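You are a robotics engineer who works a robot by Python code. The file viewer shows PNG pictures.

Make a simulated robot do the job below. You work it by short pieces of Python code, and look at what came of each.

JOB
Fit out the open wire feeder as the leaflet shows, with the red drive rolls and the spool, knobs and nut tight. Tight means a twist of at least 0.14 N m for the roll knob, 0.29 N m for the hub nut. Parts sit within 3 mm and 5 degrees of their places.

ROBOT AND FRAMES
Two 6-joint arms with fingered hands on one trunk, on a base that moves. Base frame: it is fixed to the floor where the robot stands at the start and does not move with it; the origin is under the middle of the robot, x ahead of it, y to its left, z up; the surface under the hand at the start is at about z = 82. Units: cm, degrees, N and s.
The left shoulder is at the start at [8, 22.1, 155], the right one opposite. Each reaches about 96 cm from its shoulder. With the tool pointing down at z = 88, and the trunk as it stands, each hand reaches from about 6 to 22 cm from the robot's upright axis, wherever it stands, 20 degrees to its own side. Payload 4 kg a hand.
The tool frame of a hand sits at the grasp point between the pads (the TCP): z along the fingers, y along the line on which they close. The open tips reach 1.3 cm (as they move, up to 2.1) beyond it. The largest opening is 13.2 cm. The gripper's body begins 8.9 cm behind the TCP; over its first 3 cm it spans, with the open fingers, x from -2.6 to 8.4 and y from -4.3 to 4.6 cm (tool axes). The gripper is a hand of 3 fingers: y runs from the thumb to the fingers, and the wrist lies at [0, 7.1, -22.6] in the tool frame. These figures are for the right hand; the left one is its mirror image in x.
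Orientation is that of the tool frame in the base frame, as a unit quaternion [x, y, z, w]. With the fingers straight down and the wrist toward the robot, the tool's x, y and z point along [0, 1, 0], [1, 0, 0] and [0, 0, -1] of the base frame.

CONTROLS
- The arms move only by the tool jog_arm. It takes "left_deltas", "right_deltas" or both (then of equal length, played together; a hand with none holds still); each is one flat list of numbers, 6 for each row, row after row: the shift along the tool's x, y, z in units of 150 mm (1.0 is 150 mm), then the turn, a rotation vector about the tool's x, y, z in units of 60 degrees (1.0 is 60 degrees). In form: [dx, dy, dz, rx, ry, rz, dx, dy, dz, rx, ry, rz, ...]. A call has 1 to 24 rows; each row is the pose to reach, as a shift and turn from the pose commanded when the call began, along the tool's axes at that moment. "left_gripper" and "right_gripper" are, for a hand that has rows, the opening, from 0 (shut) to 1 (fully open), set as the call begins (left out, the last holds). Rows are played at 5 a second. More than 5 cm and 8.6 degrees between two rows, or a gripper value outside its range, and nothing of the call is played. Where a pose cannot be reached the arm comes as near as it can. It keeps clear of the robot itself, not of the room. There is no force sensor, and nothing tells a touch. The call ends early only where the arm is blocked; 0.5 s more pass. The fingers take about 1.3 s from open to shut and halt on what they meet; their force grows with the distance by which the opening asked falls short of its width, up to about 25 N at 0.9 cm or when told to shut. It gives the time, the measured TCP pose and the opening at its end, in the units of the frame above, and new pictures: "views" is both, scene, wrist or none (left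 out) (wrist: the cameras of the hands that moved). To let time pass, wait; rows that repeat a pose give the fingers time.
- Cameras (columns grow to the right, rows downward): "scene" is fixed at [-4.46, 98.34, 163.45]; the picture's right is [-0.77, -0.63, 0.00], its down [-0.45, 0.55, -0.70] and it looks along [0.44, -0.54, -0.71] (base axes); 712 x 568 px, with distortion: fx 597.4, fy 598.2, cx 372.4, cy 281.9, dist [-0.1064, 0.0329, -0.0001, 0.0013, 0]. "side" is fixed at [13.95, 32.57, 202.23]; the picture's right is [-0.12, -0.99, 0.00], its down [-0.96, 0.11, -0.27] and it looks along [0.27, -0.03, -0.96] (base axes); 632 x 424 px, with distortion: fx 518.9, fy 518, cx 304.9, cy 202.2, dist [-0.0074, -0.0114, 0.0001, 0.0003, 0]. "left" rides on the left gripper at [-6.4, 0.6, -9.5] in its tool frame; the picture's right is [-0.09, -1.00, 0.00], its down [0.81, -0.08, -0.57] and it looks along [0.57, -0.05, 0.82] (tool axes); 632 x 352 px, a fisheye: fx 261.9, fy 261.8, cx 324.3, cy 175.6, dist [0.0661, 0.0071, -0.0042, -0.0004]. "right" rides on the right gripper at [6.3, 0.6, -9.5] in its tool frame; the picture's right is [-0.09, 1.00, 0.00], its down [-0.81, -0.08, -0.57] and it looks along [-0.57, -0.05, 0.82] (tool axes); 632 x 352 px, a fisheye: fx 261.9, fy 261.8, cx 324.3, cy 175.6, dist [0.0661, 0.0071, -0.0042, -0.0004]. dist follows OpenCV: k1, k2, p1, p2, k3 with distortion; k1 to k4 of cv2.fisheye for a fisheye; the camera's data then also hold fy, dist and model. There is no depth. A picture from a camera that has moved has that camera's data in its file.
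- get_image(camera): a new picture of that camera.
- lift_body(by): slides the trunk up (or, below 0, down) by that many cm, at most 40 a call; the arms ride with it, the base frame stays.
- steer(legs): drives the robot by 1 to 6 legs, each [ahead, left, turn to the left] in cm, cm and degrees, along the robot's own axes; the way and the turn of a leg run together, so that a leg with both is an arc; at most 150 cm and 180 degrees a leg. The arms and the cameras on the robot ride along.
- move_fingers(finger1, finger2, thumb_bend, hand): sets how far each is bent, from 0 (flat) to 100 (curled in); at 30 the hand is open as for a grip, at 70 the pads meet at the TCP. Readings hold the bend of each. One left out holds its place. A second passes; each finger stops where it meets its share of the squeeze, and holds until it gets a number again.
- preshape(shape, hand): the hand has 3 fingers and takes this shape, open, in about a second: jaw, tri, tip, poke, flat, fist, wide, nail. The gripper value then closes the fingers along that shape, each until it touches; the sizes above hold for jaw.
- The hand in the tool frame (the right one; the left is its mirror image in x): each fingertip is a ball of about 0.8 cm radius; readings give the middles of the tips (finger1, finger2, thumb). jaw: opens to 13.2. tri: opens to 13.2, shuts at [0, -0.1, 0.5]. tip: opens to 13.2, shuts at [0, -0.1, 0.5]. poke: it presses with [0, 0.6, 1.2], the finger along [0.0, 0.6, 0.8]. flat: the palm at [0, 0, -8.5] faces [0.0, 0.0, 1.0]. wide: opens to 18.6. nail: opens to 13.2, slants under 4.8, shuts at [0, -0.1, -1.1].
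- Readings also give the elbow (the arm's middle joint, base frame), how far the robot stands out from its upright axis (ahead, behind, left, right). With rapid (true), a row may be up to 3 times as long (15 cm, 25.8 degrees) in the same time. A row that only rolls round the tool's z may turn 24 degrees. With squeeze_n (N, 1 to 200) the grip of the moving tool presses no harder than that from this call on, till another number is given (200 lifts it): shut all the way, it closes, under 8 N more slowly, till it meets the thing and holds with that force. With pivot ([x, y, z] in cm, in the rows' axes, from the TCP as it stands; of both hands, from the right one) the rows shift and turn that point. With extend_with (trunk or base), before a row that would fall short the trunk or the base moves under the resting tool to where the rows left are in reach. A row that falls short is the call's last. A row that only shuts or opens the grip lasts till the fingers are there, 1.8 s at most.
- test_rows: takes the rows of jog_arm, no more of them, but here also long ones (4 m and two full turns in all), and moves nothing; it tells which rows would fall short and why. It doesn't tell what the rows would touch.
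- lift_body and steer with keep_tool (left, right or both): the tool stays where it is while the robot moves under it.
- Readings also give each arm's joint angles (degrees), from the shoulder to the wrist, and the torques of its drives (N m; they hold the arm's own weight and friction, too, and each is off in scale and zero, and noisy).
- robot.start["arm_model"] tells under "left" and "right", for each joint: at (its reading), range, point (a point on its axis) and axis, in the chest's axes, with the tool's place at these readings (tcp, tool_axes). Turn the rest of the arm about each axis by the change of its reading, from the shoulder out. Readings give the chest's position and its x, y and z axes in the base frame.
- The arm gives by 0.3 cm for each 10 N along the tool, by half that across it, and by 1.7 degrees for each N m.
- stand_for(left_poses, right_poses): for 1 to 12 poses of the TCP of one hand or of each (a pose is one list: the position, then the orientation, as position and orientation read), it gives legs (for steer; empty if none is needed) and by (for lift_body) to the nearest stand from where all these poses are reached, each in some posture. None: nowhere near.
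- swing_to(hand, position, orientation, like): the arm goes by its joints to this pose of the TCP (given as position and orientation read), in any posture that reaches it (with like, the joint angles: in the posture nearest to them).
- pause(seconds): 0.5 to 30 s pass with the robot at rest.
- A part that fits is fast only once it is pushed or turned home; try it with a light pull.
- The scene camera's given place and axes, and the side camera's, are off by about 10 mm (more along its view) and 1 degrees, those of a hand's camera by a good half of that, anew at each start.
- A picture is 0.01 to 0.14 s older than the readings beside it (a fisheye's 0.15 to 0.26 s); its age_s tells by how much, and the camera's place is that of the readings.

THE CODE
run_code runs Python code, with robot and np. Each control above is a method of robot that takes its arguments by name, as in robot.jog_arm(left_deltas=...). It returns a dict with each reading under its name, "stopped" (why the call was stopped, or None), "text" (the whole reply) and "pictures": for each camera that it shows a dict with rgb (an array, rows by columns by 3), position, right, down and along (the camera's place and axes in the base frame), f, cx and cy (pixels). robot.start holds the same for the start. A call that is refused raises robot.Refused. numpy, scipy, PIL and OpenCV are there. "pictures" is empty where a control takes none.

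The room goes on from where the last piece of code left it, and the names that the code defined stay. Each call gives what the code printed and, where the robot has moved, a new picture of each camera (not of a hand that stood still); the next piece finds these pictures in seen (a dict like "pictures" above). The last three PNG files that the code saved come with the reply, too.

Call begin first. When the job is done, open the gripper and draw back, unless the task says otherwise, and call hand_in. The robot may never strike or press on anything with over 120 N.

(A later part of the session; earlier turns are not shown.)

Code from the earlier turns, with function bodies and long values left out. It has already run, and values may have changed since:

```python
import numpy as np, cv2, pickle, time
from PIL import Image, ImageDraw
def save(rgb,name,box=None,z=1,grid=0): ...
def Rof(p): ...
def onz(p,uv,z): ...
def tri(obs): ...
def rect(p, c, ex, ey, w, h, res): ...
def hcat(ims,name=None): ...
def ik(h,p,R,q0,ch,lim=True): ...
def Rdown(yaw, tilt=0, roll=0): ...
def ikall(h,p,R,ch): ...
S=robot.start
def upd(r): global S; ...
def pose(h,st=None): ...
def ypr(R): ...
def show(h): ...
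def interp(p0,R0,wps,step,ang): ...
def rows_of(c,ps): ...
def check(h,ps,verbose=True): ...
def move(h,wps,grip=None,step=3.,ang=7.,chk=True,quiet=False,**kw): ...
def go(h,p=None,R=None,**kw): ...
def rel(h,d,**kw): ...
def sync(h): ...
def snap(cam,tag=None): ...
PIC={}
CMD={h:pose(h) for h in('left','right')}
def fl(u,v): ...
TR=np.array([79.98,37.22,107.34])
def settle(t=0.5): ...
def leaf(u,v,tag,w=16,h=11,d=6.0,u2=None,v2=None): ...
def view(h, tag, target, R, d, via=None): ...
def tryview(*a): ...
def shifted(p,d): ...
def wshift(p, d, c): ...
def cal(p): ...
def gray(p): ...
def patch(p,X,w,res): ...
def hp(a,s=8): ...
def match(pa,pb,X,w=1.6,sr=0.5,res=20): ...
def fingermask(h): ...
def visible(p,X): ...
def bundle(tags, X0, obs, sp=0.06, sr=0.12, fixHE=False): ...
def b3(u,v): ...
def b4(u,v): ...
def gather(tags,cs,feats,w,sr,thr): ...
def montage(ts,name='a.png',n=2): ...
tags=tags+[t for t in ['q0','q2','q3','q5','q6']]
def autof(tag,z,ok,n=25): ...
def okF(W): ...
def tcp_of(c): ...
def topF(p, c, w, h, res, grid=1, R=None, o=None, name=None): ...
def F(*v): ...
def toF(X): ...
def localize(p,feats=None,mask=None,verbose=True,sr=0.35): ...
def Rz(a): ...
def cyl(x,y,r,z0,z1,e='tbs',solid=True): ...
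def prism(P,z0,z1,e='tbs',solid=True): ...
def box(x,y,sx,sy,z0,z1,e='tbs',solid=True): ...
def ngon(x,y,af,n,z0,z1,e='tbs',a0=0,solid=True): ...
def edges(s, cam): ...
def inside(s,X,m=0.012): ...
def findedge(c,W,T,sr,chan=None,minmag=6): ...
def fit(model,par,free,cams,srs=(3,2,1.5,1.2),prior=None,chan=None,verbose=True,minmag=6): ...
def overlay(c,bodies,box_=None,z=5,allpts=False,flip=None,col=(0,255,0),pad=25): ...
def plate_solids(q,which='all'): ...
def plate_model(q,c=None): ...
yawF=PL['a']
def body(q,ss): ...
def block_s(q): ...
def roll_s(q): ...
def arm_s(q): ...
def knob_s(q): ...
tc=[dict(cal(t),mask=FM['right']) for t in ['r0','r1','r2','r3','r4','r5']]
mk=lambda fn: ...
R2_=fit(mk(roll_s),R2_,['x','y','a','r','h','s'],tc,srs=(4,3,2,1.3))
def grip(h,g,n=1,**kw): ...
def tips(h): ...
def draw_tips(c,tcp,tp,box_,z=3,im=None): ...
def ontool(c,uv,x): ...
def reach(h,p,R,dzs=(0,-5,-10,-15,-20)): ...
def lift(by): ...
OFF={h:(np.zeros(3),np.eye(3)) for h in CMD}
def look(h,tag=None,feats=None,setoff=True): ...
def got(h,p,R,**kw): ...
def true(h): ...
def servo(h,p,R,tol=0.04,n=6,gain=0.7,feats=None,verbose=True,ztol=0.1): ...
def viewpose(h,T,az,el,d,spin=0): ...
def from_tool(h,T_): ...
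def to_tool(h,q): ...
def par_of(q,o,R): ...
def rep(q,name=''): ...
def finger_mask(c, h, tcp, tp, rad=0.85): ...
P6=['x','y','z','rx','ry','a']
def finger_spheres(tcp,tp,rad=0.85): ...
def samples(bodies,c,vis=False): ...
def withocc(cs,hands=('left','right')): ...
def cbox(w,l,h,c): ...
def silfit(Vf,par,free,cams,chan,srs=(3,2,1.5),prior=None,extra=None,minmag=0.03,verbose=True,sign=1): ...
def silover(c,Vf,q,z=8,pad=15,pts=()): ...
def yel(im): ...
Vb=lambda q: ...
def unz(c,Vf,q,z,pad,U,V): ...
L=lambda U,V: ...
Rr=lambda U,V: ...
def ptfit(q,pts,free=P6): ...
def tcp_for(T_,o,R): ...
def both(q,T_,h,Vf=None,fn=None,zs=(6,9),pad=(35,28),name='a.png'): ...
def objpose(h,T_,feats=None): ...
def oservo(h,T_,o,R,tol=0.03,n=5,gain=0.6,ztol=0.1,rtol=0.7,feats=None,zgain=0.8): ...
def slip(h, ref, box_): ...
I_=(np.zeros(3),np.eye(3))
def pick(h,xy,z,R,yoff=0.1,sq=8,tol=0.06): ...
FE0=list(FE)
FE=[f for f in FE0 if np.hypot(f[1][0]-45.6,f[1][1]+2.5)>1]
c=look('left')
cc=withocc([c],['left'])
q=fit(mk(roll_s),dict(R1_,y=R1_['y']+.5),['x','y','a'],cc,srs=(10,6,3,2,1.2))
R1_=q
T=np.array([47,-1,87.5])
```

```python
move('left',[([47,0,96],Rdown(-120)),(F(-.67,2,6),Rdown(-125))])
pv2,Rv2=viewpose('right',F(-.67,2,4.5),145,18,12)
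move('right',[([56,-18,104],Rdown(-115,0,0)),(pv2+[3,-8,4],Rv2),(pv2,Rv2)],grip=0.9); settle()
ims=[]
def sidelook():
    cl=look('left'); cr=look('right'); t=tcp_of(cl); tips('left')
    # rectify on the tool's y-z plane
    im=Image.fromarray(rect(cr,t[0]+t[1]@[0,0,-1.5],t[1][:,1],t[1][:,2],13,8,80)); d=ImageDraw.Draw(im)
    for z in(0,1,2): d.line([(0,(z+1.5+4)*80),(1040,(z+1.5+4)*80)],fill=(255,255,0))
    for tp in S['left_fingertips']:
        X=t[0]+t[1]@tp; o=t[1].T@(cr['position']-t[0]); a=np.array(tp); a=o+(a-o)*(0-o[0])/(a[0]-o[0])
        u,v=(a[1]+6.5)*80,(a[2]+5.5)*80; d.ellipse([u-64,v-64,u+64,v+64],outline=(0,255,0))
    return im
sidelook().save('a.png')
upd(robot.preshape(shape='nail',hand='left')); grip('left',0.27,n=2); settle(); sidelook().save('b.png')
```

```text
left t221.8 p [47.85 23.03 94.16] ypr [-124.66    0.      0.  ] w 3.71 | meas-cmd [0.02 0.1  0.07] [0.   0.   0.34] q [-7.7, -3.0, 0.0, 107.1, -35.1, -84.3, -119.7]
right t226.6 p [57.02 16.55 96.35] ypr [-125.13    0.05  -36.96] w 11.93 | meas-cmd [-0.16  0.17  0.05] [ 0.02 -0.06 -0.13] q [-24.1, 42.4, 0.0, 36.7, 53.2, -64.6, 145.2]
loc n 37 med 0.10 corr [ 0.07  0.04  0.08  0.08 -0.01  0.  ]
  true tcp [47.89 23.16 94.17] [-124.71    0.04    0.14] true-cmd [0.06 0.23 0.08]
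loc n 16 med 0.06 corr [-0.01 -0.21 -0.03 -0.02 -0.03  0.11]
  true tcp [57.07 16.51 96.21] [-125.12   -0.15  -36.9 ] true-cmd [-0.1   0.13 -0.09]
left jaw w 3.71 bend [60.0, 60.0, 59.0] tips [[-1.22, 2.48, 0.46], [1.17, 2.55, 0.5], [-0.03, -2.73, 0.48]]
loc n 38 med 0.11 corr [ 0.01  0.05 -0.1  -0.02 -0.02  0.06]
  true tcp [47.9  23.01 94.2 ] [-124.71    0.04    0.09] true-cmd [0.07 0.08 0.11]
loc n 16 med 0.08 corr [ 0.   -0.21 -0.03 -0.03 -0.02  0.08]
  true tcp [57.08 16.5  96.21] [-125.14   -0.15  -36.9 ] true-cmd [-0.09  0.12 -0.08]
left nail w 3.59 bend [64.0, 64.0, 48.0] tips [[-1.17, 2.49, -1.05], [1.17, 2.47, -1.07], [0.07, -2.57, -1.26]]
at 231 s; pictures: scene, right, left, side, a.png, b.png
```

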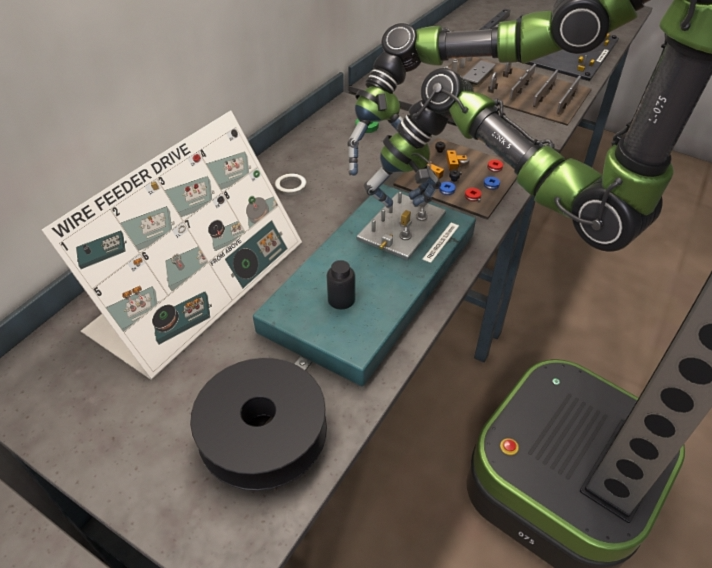

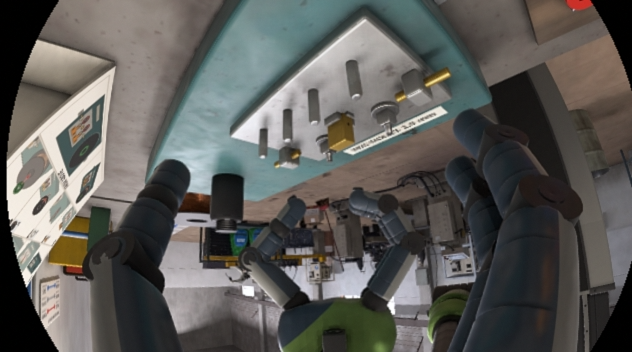

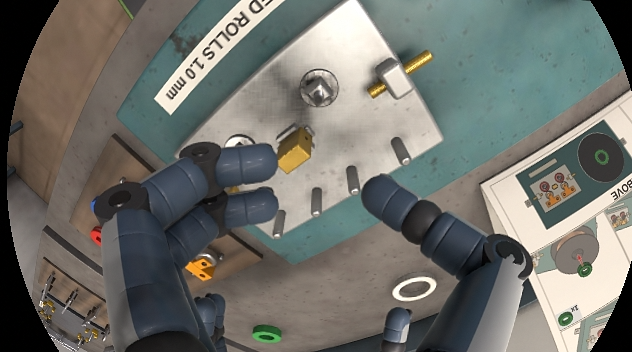

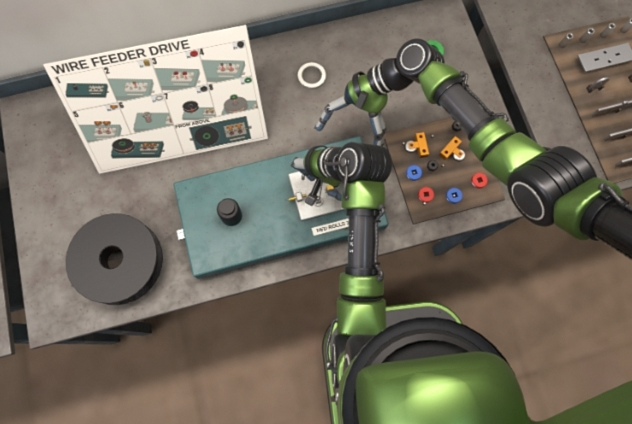

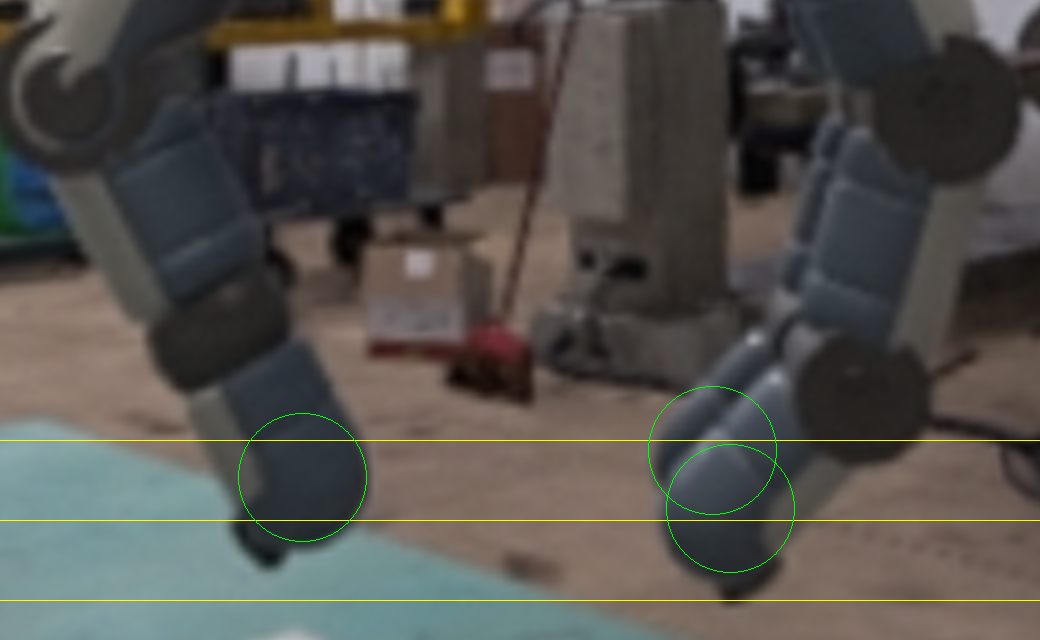

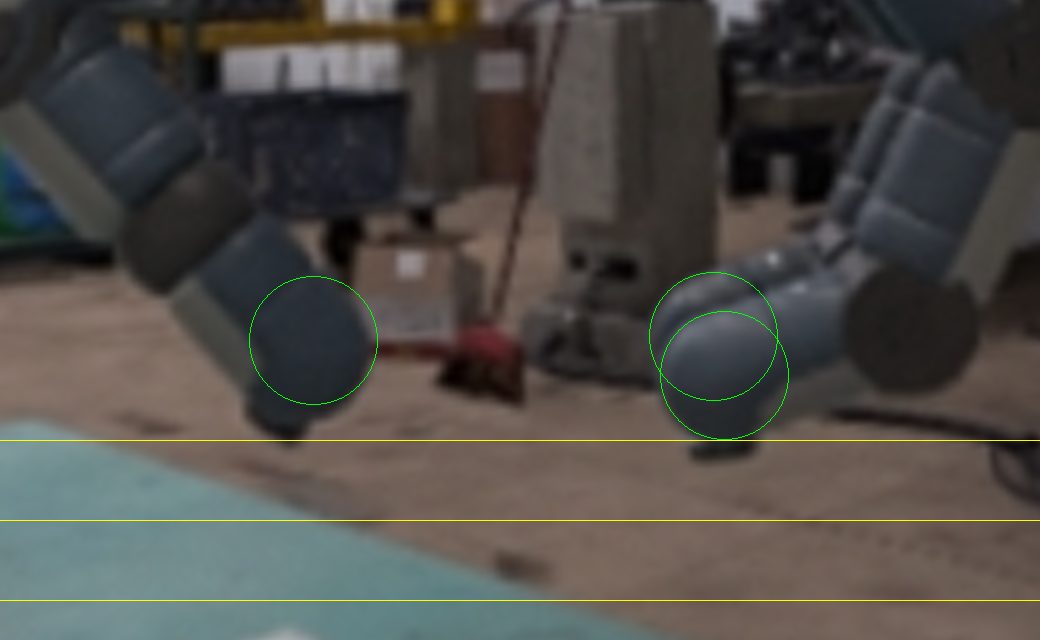

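```python
upd(robot.preshape(shape='jaw',hand='left')); grip('left',0.36)
RP=([52,-36,108],Rdown(-115,0,10))
move('right',[(pv2+[3,-8,4],Rv2),([56,-18,106],Rdown(-115,0,0)),RP])
cs=[cal(t) for t in tags]
def okTab(W): return (W[:,0]>33)&(W[:,0]<76)&(W[:,1]<10)&(W[:,1]>-26)
fa=[]
for t in('r0','r1','r2','r3','r4','r5'): fa+=autof(t,82.1,okTab,60)
obs,X0,fa2=gather(tags,cs,fa,1.4,.5,.75); new=[]
for j,f in enumerate(fa2):
    o=[(cs[i],u) for i,jj,u in obs if jj==j]; X,e=tri(o)
    if e.max()<.45 and (abs(X[2]-82.1)<.25 or abs(X[2]-82.54)<.1) and all(np.linalg.norm(X-n[1])>.8 for n in new): new.append((tags[f[0]],X))
print(len(new),np.array([n[1] for n in new]).round(2).tolist())
FE=FE+new
move('left',[([46,6,96],Rdown(-125)),([R1_['x'],R1_['y'],86],Rdown(-86))]); settle(); c=look('left')
```

```text
right t239.2 p [ 51.61 -36.22 107.85] ypr [-115.01    0.21    9.94] w 11.93 | meas-cmd [-0.39 -0.22 -0.15] [ 0.21 -0.03 -0.01] q [27.2, 11.4, 0.0, 113.2, 43.7, -109.7, 105.1]
16 [[62.67, 5.33, 82.52], [66.63, 8.79, 81.88], [65.97, -9.02, 81.97], [65.53, -1.58, 81.89], [63.95, 7.18, 81.91], [49.36, 8.06, 82.29], [59.37, 4.62, 82.62], [44.69, 5.36, 81.89], [51.79, 3.48, 82.57], [60.55, 7.04, 81.85], [57.47, -24.12, 81.92], [71.78, -7.92, 81.96], [70.98, -1.06, 81.88], [70.92, -8.96, 82.02], [69.72, -8.48, 81.99], [68.2, -7.97, 82.04]]
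left t242.2 p [45.62 -2.   86.31] ypr [-86.1    0.11   0.  ] w 4.8 | meas-cmd [-0.12  0.19  0.31] [ 0.11  0.   -0.1 ] q [-39.3, 18.0, 0.0, 67.7, -30.5, -112.3, -51.7]
loc n 13 med 0.21 corr [ 0.04 -0.05  0.03  0.02  0.04  0.02]
  true tcp [45.8  -1.99 86.34] [-86.07  -0.02  -0.02] true-cmd [0.06 0.2  0.34]
at 243 s; pictures: scene, right, left, side
```

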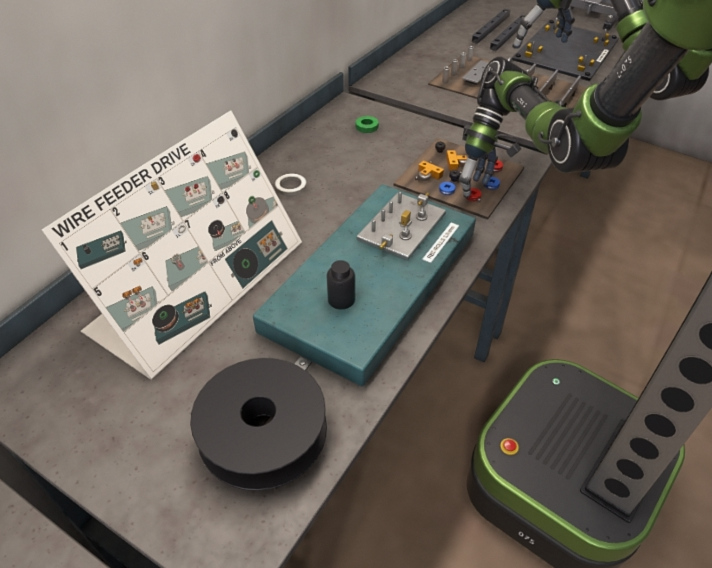

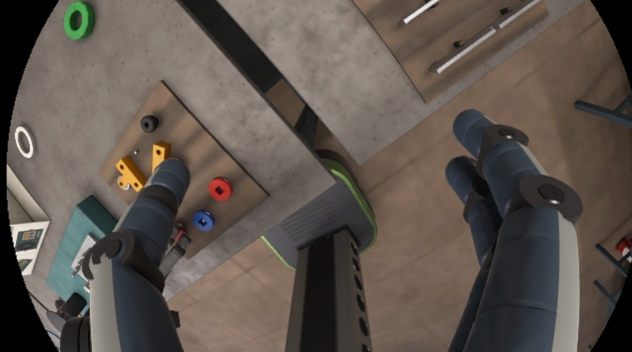

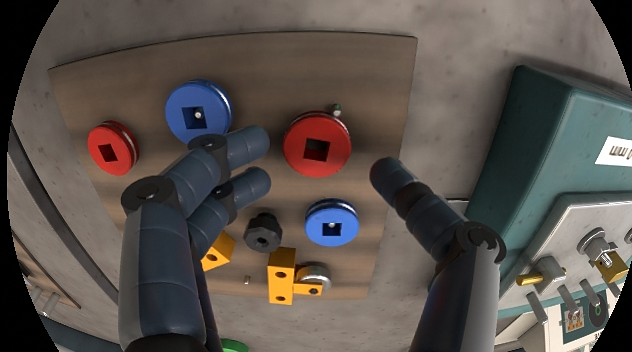

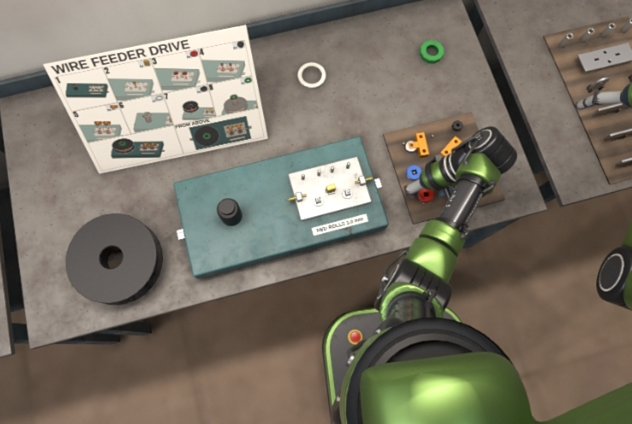

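```python
PIC['tl1']=PIC['last_left']
R1_=fit(mk(roll_s),R1_,['x','y','a'],withocc([c],['left']),srs=(2,1.2))
fl=[('tl1',X) for t,X in FE if X[1]<7 and X[2]<85]+[('tl1',np.array([R2_['x'],R2_['y'],83.84])),('tl1',np.array([43.79,-1.48,83.55])),('tl1',onz(c,(50,67),82.54)[0])]
def pick(h,xy,z,R,yoff=0.1,sq=8,tol=0.06,feats=None):
    p=np.array([xy[0],xy[1],z])-R[:,1]*yoff
    got(h,p+[0,0,0.5],R,step=.8,quiet=True); settle()
    oservo(h,I_,p+[0,0,.3],R,tol=.1,n=1,ztol=.3,gain=.8,feats=feats)
    oservo(h,I_,p,R,tol=tol,n=3,ztol=.05,feats=feats)
    grip(h,0.0,n=1,squeeze_n=sq); settle(1.0); tips(h)
pick('left',(R1_['x'],R1_['y']),84.3,Rdown(-86),feats=fl)
def inhand(h,q,fn,T_=None,feats=None,srs=(3,2,1.2),prior=dict(rx=4,ry=4,z=.15)):
    c=look(h,feats=feats); cc=withocc([c],[h])
    if T_ is not None: q=par_of(q,*from_tool(h,T_))
    q=fit(mk(fn),q,P6,cc,srs=srs,prior=prior); T_=to_tool(h,q); print('  in tool',T_[0],'axis',T_[1][:,2].round(3))
    return q,T_,cc
q,TR,cc=inhand('left',R1_,roll_s,feats=fl)
rel('left',[0,0,2.5],step=.6); settle(); tips('left')
q,TR,cc=inhand('left',q,roll_s,TR,feats=fl)
overlay(cc[0],mk(roll_s)(q),z=6,pad=30).save('a.png')
```

```text
fit n 75 med 0.31 x=45.743(0.008) y=-2.179(0.007) a=-1.606(2.154)
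  os 0 err(F) [-0.06 -0.06 -0.1 ] [ 0.05 -0.06  0.09]
  os 0 err(F) [-0.06 -0.06 -0.4 ] [ 0.05 -0.06  0.1 ]
  os 1 err(F) [-0.04 -0.13 -0.01] [ 0.06 -0.03  0.11]
  os 2 err(F) [-0.02  0.04 -0.05] [ 0.02 -0.09  0.1 ]
  os 3 err(F) [-0.05  0.05  0.02] [ 0.03 -0.03  0.12]
left jaw w 3.03 bend [61.0, 61.0, 61.0] tips [[-1.19, 2.32, 0.55], [1.17, 2.34, 0.51], [0.02, -2.23, 0.42]]
loc n 18 med 0.15 corr [ 0.06  0.02 -0.08 -0.07  0.15 -0.05]
  true tcp [45.77 -2.07 84.26] [-86.08  -0.06  -0.07] true-cmd [0.15 0.31 0.17]
fit n 62 med 0.15 x=45.664(0.050) y=-2.182(0.014) z=82.632(0.058) rx=0.263(0.645) ry=0.437(0.699) a=-1.981(1.544)
  in tool [-0.11  0.1   1.62] axis [ 0.01  0.01 -1.  ]
left t251.9 p [45.75 -2.16 86.77] ypr [-86.1   -0.11  -0.  ] w 3.03 | meas-cmd [0.13 0.22 0.18] [-0.14  0.01 -0.17] q [-39.5, 18.1, 0.0, 68.2, -30.5, -112.9, -51.9]
left jaw w 3.03 bend [61.0, 61.0, 61.0] tips [[-1.19, 2.32, 0.55], [1.17, 2.34, 0.51], [0.02, -2.23, 0.42]]
loc n 17 med 0.08 corr [ 0.01 -0.02 -0.11  0.01 -0.03  0.04]
  true tcp [45.78 -2.18 86.71] [-86.1   -0.01  -0.04] true-cmd [0.17 0.2  0.12]
fit n 66 med 0.29 x=45.679(0.052) y=-2.263(0.017) z=85.104(0.061) rx=2.165(0.796) ry=0.608(0.773) a=-2.514(1.448)
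  in tool [-0.11  0.07  1.6 ] axis [ 0.01  0.04 -1.  ]
at 252 s; pictures: scene, left, side, a.png
```

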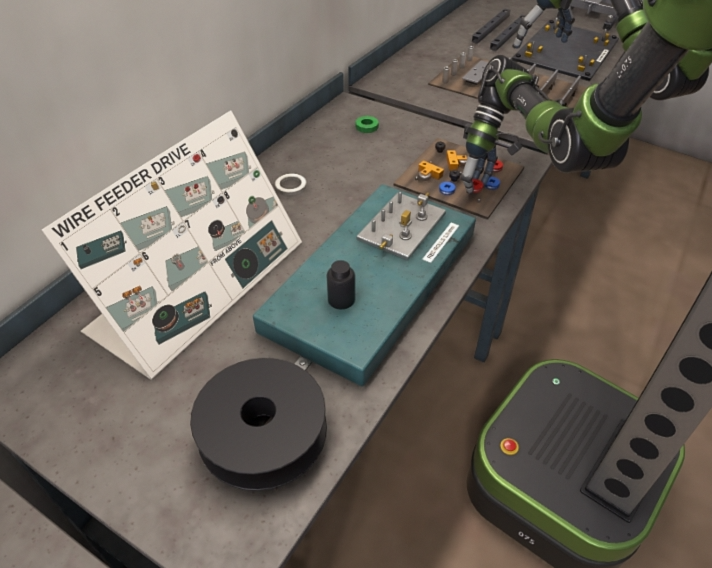

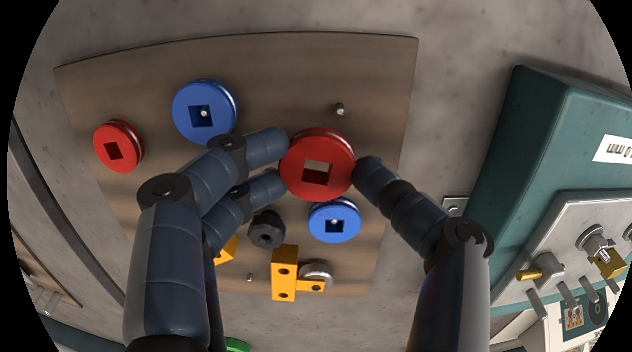

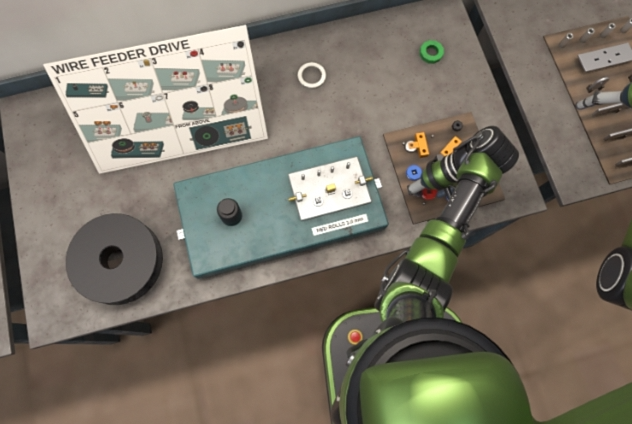

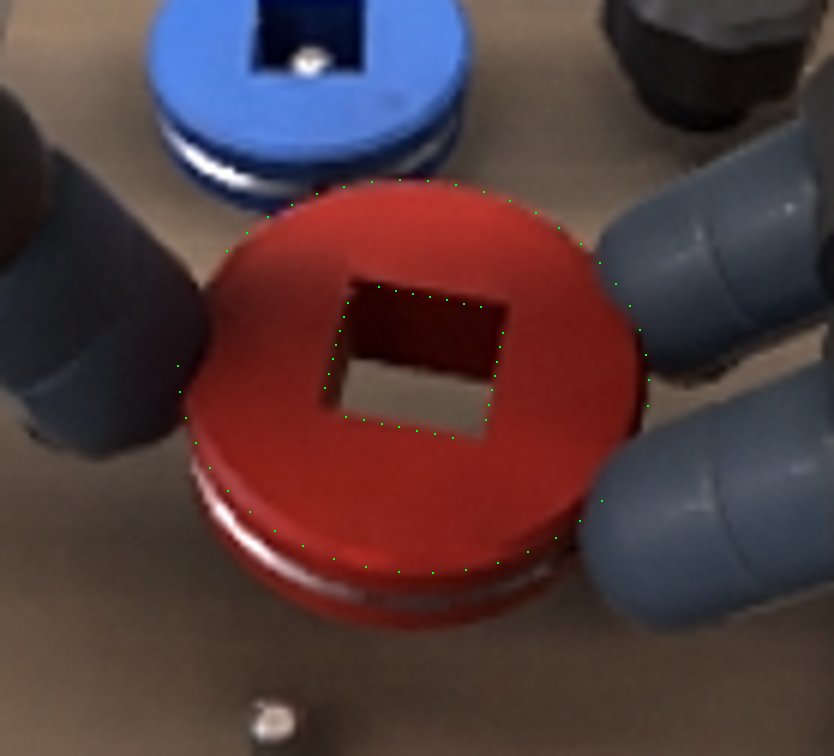

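```python
SA=(-2.571,3.501); SB=(-2.571,-3.501)
pz,Rt=tcp_for(TR,F(*SA,3.2),Rz(yawF-90)); print(ypr(Rt))
move('left',[([46,0,92],Rdown(-105)),([46,6,96],Rdown(-125)),(pz+[0,0,2],Rt)],step=2.5,ang=6)
look('left'); got('left',pz,Rt,step=1)
pv,Rvv=viewpose('right',F(*SA,2),135,22,13)
move('right',[([56,-18,104],Rdown(-115,0,0)),(pv+[3,-8,4],Rvv),(pv,Rvv)],grip=0.7); settle()
def roll_s(q):
    a=cyl(0,0,q['r'],0,q['h'],'t'); a['n']=48
    b=cyl(0,0,q['r'],0,q['h'],'b'); b['n']=48
    h=box(0,0,q['s'],q['s'],0,q['h'],'t',False); h['n']=14
    return [a,b,h]
def two(h,q,fn,T_,srs=(3,2,1.2),prior=dict(rx=3,ry=3,z=.15),free=P6,zs=(6,9),pad=(25,20),name='a.png'):
    o='right' if h=='left' else 'left'
    c1=look(h); c2=look(o); cc=withocc([c1,c2]); q=par_of(q,*from_tool(h,T_)); rep(q,'before')
    q=fit(mk(fn),q,free,cc,srs=srs,prior=prior); rep(q,'after '); T2=to_tool(h,q); print('  in tool',T2[0],'axis',T2[1][:,2].round(3))
    hcat([overlay(c,mk(fn)(q),z=z,pad=p_,flip=True) for c,z,p_ in zip(cc,zs,pad)],name)
    return q,T2,cc
q,TR2,cc=two('left',q,roll_s,TR)
```

```text
[-165.04   -2.22    0.32]
left t256.7 p [46.2  24.12 94.96] ypr [-164.96   -1.9     0.16] w 3.02 | meas-cmd [0.32 0.05 0.07] [ 0.24 -0.27  0.08] q [0.9, -8.9, 0.0, 114.6, -9.1, -68.7, -165.4]
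loc n 21 med 0.08 corr [ 0.01  0.04  0.04  0.   -0.01 -0.1 ]
  true tcp [46.23 24.12 95.  ] [-165.08   -1.98    0.28] true-cmd [0.34 0.05 0.11]
left t257.8 p [45.62 24.25 92.88] ypr [-165.05   -2.49    0.33] w 3.02 | meas-cmd [0.08 0.24 0.11] [ 0.03  0.03 -0.05] q [1.3, -9.9, 0.0, 112.1, -8.9, -65.7, -165.1]
right t262.3 p [54.12 15.2  94.84] ypr [-134.97   -0.1   -33.03] w 9.12 | meas-cmd [-0.13 -0.41 -0.12] [-0.05  0.09  0.03] q [-25.4, 27.7, 0.0, 61.1, 44.0, -61.3, 160.5]
loc n 18 med 0.11 corr [-0.07  0.05  0.01 -0.02  0.01 -0.1 ]
  true tcp [45.62 24.26 92.83] [-165.07   -2.53    0.4 ] true-cmd [0.08 0.25 0.06]
loc n 15 med 0.09 corr [ 0.    0.03  0.01 -0.02  0.08  0.04]
  true tcp [54.2  15.24 94.74] [-135.      0.05  -33.14] true-cmd [-0.05 -0.36 -0.22]
before in F: pos [-2.81  3.73  3.15] rx,ry,yaw [ -0.29  -0.11 -90.03]
fit n 199 med 0.23 x=45.513(0.009) y=24.192(0.012) z=91.169(0.005) rx=-2.428(0.378) ry=-3.080(0.437) a=-81.507(0.922)
after  in F: pos [-2.77  3.59  3.08] rx,ry,yaw [ -2.43  -3.08 -90.05]
  in tool [0.03 0.05 1.67] axis [-0.04 -0.   -1.  ]
at 263 s; pictures: scene, right, left, side, a.png
```

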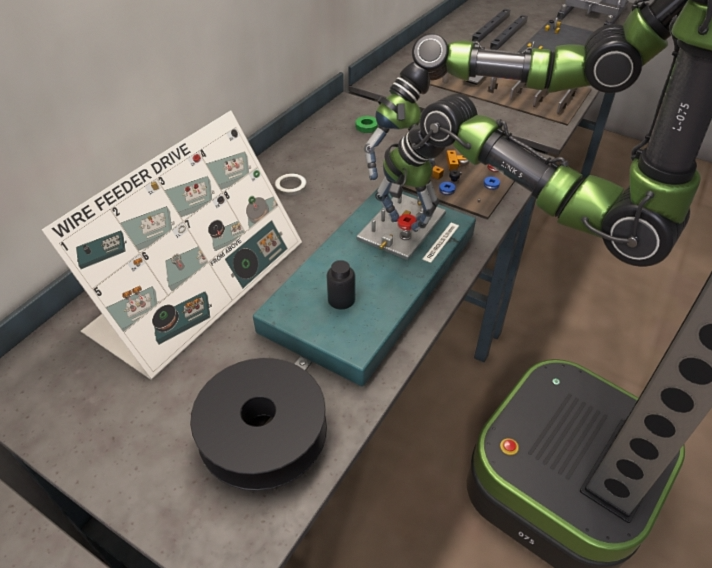

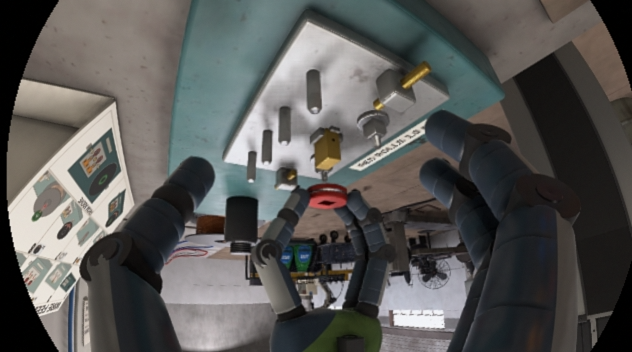

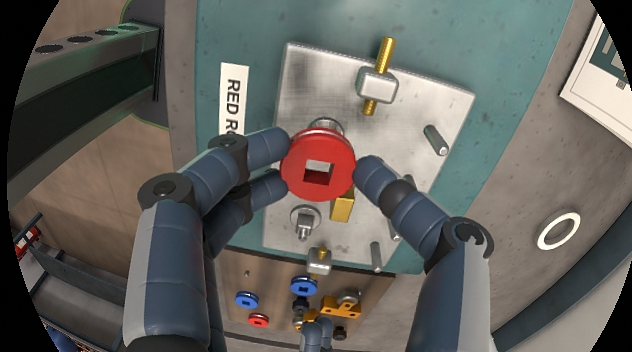

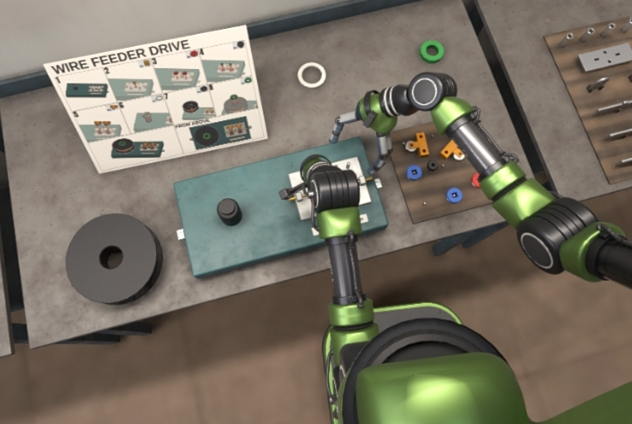

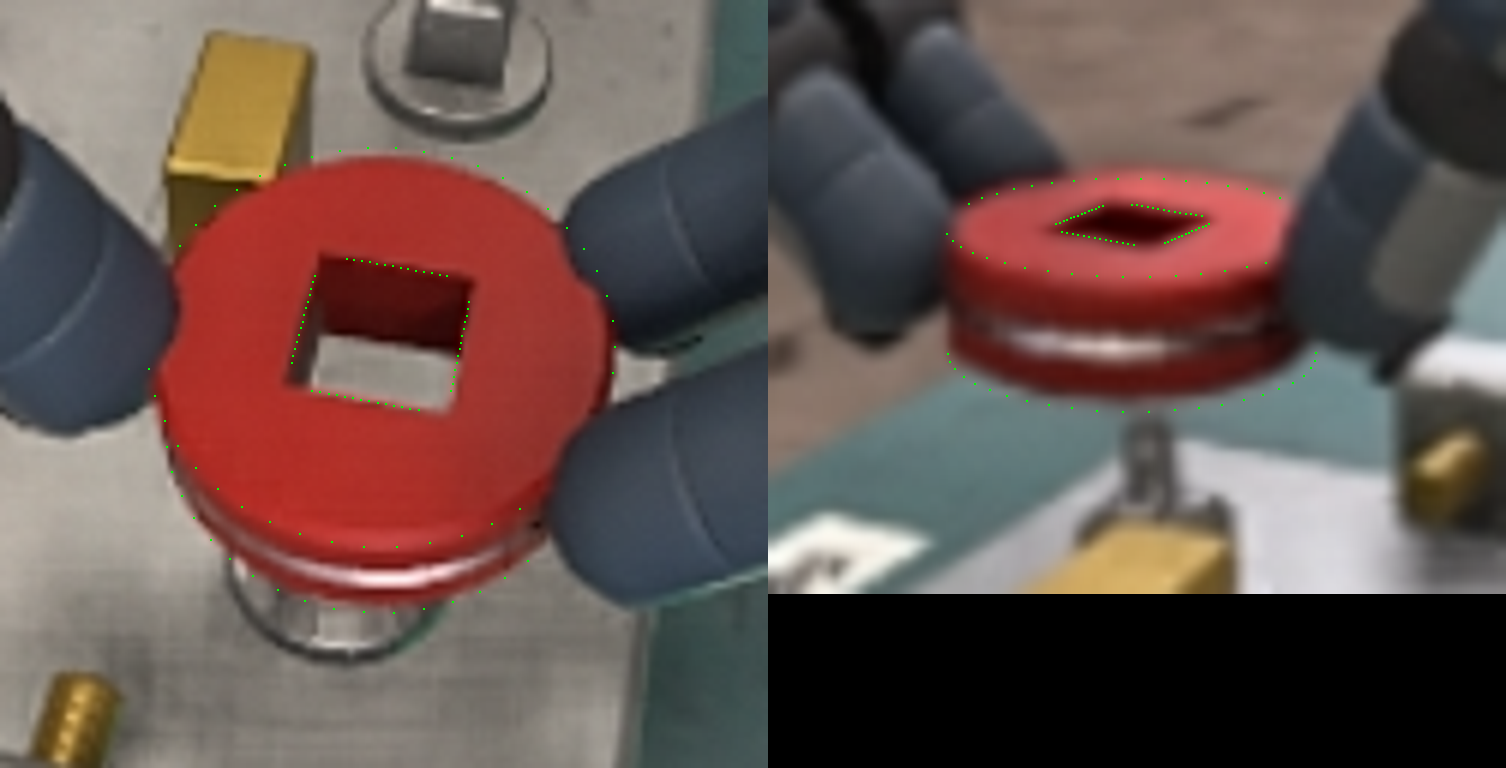

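```python
lib = r'''
if '_edges0' not in globals(): _edges0=edges; _inside0=inside
def rcyl(x,y,r,z0,z1,c,e='tb',minus=None,n=48): return dict(k='r',c=np.array([x,y]),r=r,z0=z0,z1=z1,cr=c,e=e,solid=True,minus=minus,n=n)
def edges(s,cam):
    if s['k']!='r': return _edges0(s,cam)
    n=s['n']; c=s['cr']; v=cam[:2]-s['c']; b=np.arctan2(v[1],v[0]); g=np.arccos(min(1,s['r']/np.linalg.norm(v))); Pp=[];Tt=[]
    for ch_,z,a in(('t',s['z1']-c,b+np.linspace(g,2*np.pi-g,n//2+4)),('b',s['z0']+c,b+np.linspace(-g,g,n//2))):
        if ch_ not in s['e']: continue
        rad=np.c_[np.cos(a),np.sin(a),0*a]; P=np.r_[s['c'],z]+(s['r']-c)*rad; T=np.c_[-np.sin(a),np.cos(a),0*a]
        N=np.cross(T,cam-P); N/=np.linalg.norm(N,axis=1)[:,None]; N*=np.sign((N*rad).sum(1))[:,None]
        Pp.append(P+c*N); Tt.append(T)
    if 's' in s['e']:
        P,T=_edges0(dict(s,k='c',e='s'),cam); Pp.append(P); Tt.append(T)
    if not Pp: return np.zeros((0,3)),np.zeros((0,3))
    return np.vstack(Pp),np.vstack(Tt)
def inside(s,X,m=0.012):
    if s['k']=='r':
        c=s['cr']; a=np.linalg.norm(X[...,:2]-s['c'],axis=-1)-(s['r']-c); b=np.abs(X[...,2]-(s['z0']+s['z1'])/2)-((s['z1']-s['z0'])/2-c)
        k=np.hypot(np.maximum(a,0),np.maximum(b,0))<c-m
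    else: k=_inside0(s,X,m)
    if s.get('minus') is not None:
        for mm in (s['minus'] if isinstance(s['minus'],list) else [s['minus']]): k=k&~_inside0(dict(mm,z0=-99,z1=99),X,-m)
    return k
def roll_s(q):
    h=box(0,0,q['s'],q['s'],0,q['h'],'tb',False); h['n']=14
    return [rcyl(0,0,q['r'],0,q['h'],q['c'],'tb',h),h]
'''
open('lib9.py','w').write(lib); exec(lib)
dims=dict(r=1.85,h=1.3,s=1.24,c=.1)
Ra=fit(mk(roll_s),dict(R1_,x=45.6,y=-2.475,a=-.6,**dims),['x','y','a','r','h','s','c'],tc,srs=(2,1.2),prior=dict(c=.03))
Rb=fit(mk(roll_s),dict(R2_,**dims),['x','y','a','r','h','s','c'],tc,srs=(2,1.2),prior=dict(c=.03))
q2=fit(mk(roll_s),dict(par_of(q,*from_tool('left',TR)),**dims),P6+['r','h','s','c'],cc,srs=(4,3,2,1.2),prior=dict(r=.02,h=.02,s=.02,c=.02)); rep(q2)
hcat([overlay(c,mk(roll_s)(q2),z=z,pad=p_,flip=True) for c,z,p_ in zip(cc,(6,9),(20,15))],'a.png')
```

```text
fit n 711 med 0.18 x=45.556(0.007) y=-2.467(0.004) a=-0.878(0.686) r=1.821(0.009) h=1.297(0.011) s=1.247(0.006) c=0.120(0.027)
fit n 483 med 0.19 x=47.815(0.010) y=-15.784(0.007) a=13.040(0.879) r=1.844(0.012) h=1.282(0.017) s=1.249(0.008) c=0.156(0.036)
fit n 216 med 0.14 x=45.502(0.006) y=24.225(0.007) z=91.289(0.014) rx=-2.640(0.306) ry=-1.613(0.345) a=-81.254(0.672) r=1.832(0.008) h=1.175(0.016) s=1.273(0.007) c=0.112(0.024)
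 in F: pos [-2.78  3.63  3.2 ] rx,ry,yaw [ -2.64  -1.61 -89.8 ]
at 263 s; pictures: a.png
```

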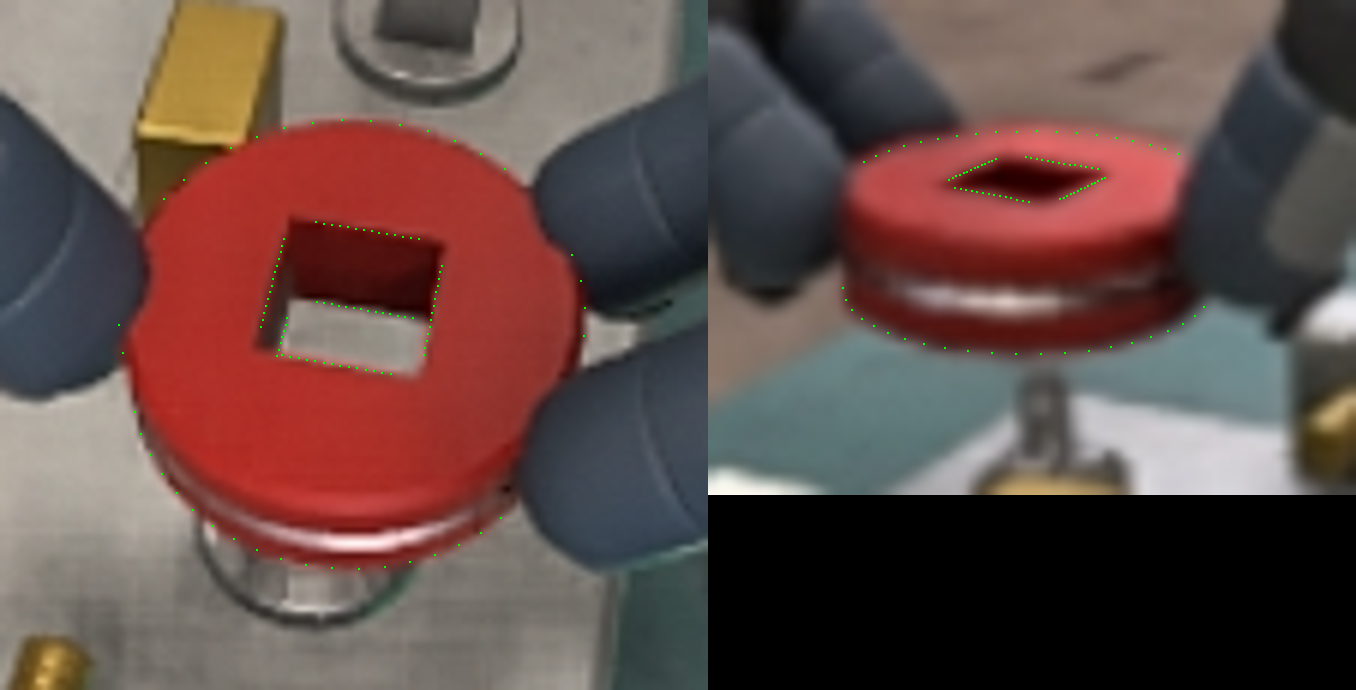

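```python
RD=dict(r=1.83,h=1.19,s=1.27,c=.11)
q=dict(q2,**RD); TR=to_tool('left',q); print(TR)
RA=Rz(yawF-90)
oservo('left',TR,F(*SA,2.7),RA,tol=.06,n=3,gain=.8,ztol=.2)
oservo('left',TR,F(*SA,1.75),RA,tol=.035,n=6,ztol=.08)
q,TR2,cc=two('left',q,roll_s,TR,srs=(2,1.2))
```

```text
(array([-0.01,  0.05,  1.55]), array([[ 0.99,  0.11, -0.02],
       [ 0.11, -0.99, -0.  ],
       [-0.02,  0.  , -1.  ]]))
  os 0 err(F) [ 0.21 -0.13 -0.5 ] [ 1.62 -2.64 -0.17]
  os 1 err(F) [ 0.07  0.03 -0.11] [ 0.46 -0.61 -0.15]
  os 2 err(F) [-0.02  0.01 -0.02] [0.13 0.03 0.35]
  os 0 err(F) [-0.02  0.01 -0.97] [0.13 0.04 0.36]
  os 1 err(F) [-0.07  0.02 -0.22] [ 0.01 -0.02  0.37]
  os 2 err(F) [ 0.06  0.1  -0.02] [0.05 0.07 0.34]
  os 3 err(F) [ 0.08  0.01 -0.03] [ 0.07 -0.02  0.37]
  os 4 err(F) [-0.03 -0.04 -0.02] [ 0.1  -0.01  0.35]
  os 5 err(F) [0.04 0.01 0.08] [ 0.1  -0.05  0.37]
  os 6 err(F) [-0.06 -0.04  0.1 ] [0.12 0.08 0.34]
loc n 16 med 0.08 corr [ 0.   -0.04 -0.01 -0.04  0.02 -0.07]
  true tcp [45.83 24.17 91.29] [-165.55    0.33   -0.79] true-cmd [ 0.1   0.18 -0.06]
loc n 15 med 0.12 corr [ 0.    0.05  0.01 -0.01  0.08  0.06]
  true tcp [54.2  15.24 94.74] [-134.98    0.06  -33.14] true-cmd [-0.06 -0.37 -0.21]
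before in F: pos [-2.51  3.54  1.65] rx,ry,yaw [  0.07  -0.12 -90.33]
fit n 208 med 0.16 x=45.773(0.006) y=24.187(0.006) z=89.704(0.005) rx=0.813(0.306) ry=1.191(0.284) a=-82.245(0.645)
after  in F: pos [-2.52  3.55  1.62] rx,ry,yaw [  0.81   1.19 -90.79]
  in tool [-0.01  0.06  1.58] axis [ 0.01  0.01 -1.  ]
at 272 s; pictures: scene, left, side, a.png
```

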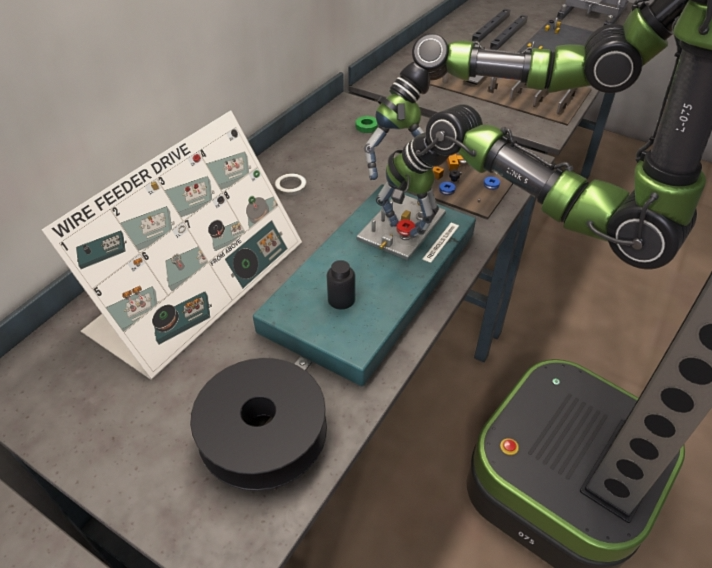

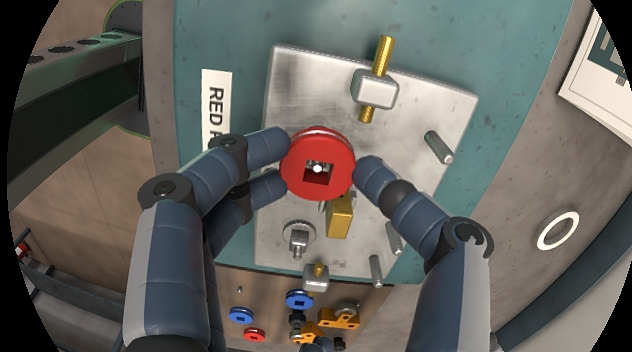

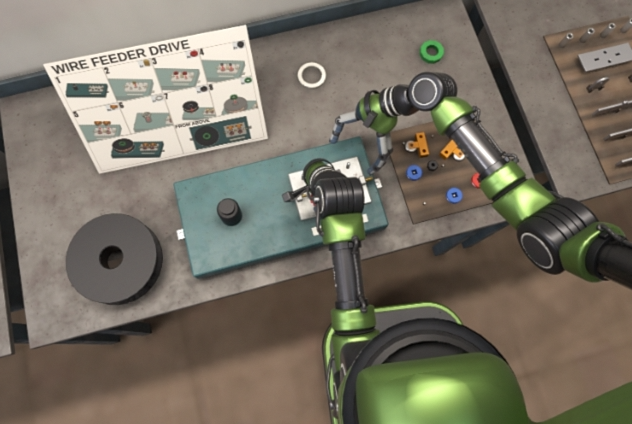

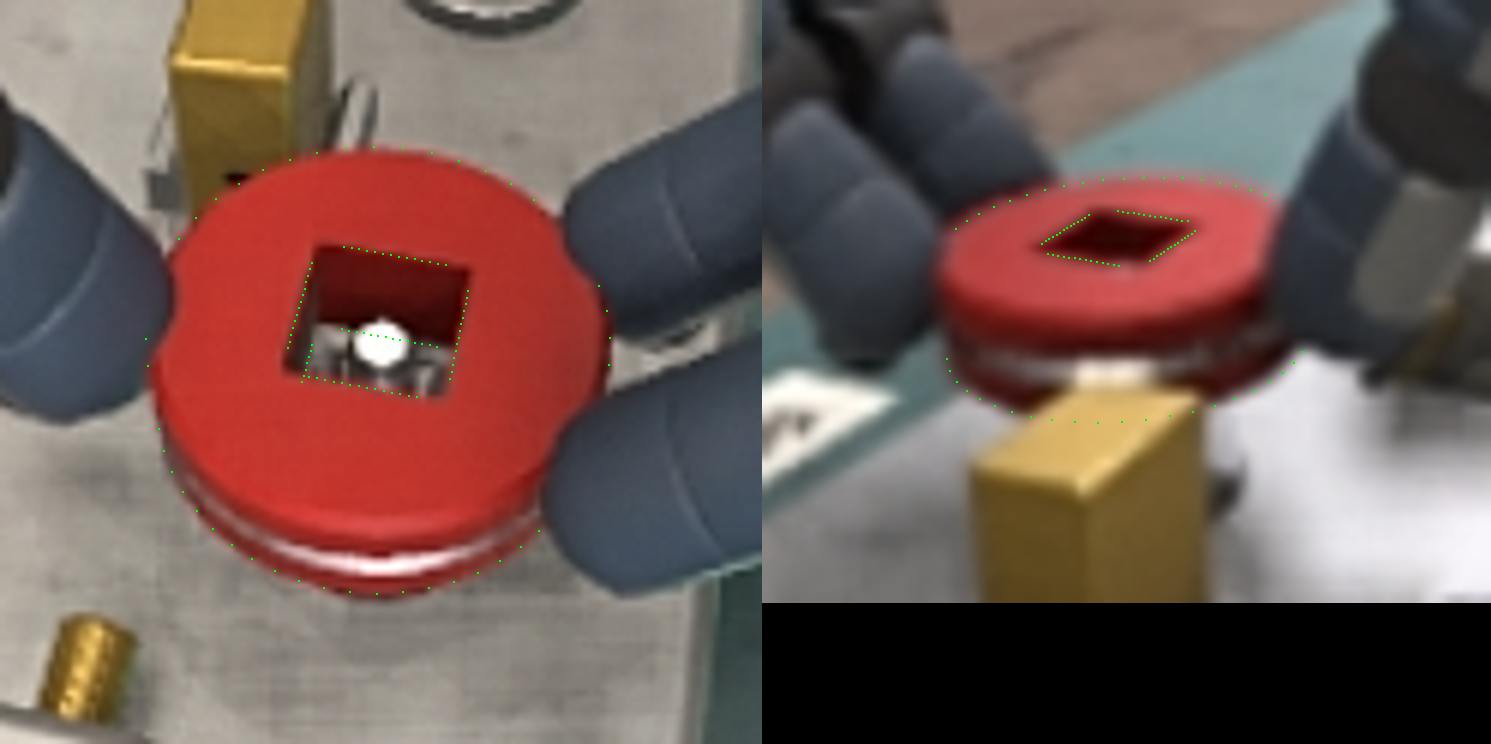

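```python
def descend(h,T_,xy,zend,bx,dz=0.2,lat=0.5,maxoff=0.28,feats=None,nmax=20,maxslip=3.5):
    a,b,c=objpose(h,T_,feats); ref=PIC['last_'+h]; z0=OFF[h][0][2]; zc=toF(a)[2]
    for i in range(nmax):
        e=F(xy[0],xy[1],0)-a; 
        go(h,CMD[h][0]+[lat*e[0],lat*e[1],-dz],quiet=True,chk=False); settle()
        a,b,c=objpose(h,T_,feats); s=slip(h,ref,bx); give=OFF[h][0][2]-z0
        print(' z',toF(a)-[xy[0],xy[1],0],'give %.2f'%give,'slip',s,'tq',S[h+'_joint torques'][1],S[h+'_joint torques'][3])
        if give>maxoff or np.hypot(s[0],s[1])>maxslip: print('contact'); break
        if toF(a)[2]<zend: print('reached'); break
descend('left',TR,SA,0.25,(292,172,345,197))
q,TR2,cc=two('left',q,roll_s,TR,srs=(3,2,1.2))
```

```text
z [0.08 0.05 1.56] give 0.11 slip (0.0, 0.75, 0.95) tq 4.46 9.12
 z [-0.04  0.08  1.44] give 0.19 slip (0.25, 2.75, 0.78) tq 5.38 8.48
 z [ 0.03 -0.01  1.13] give 0.08 slip (0.0, 4.75, 0.65) tq 5.06 9.09
contact
loc n 16 med 0.11 corr [-0.02  0.04  0.02 -0.04  0.01 -0.09]
  true tcp [45.81 24.11 90.77] [-165.55    0.32   -0.82] true-cmd [0.12 0.21 0.02]
loc n 10 med 0.11 corr [-0.    0.05  0.02 -0.01  0.08  0.04]
  true tcp [54.19 15.24 94.74] [-135.      0.06  -33.14] true-cmd [-0.06 -0.37 -0.21]
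before in F: pos [-2.54  3.49  1.13] rx,ry,yaw [  0.06  -0.09 -90.34]
fit n 205 med 0.17 x=45.757(0.007) y=24.124(0.007) z=89.188(0.005) rx=0.598(0.382) ry=0.674(0.344) a=-81.485(0.807)
after  in F: pos [-2.54  3.49  1.1 ] rx,ry,yaw [  0.6    0.67 -90.03]
  in tool [-0.01  0.06  1.58] axis [-0.    0.01 -1.  ]
at 276 s; pictures: scene, left, side, a.png
```

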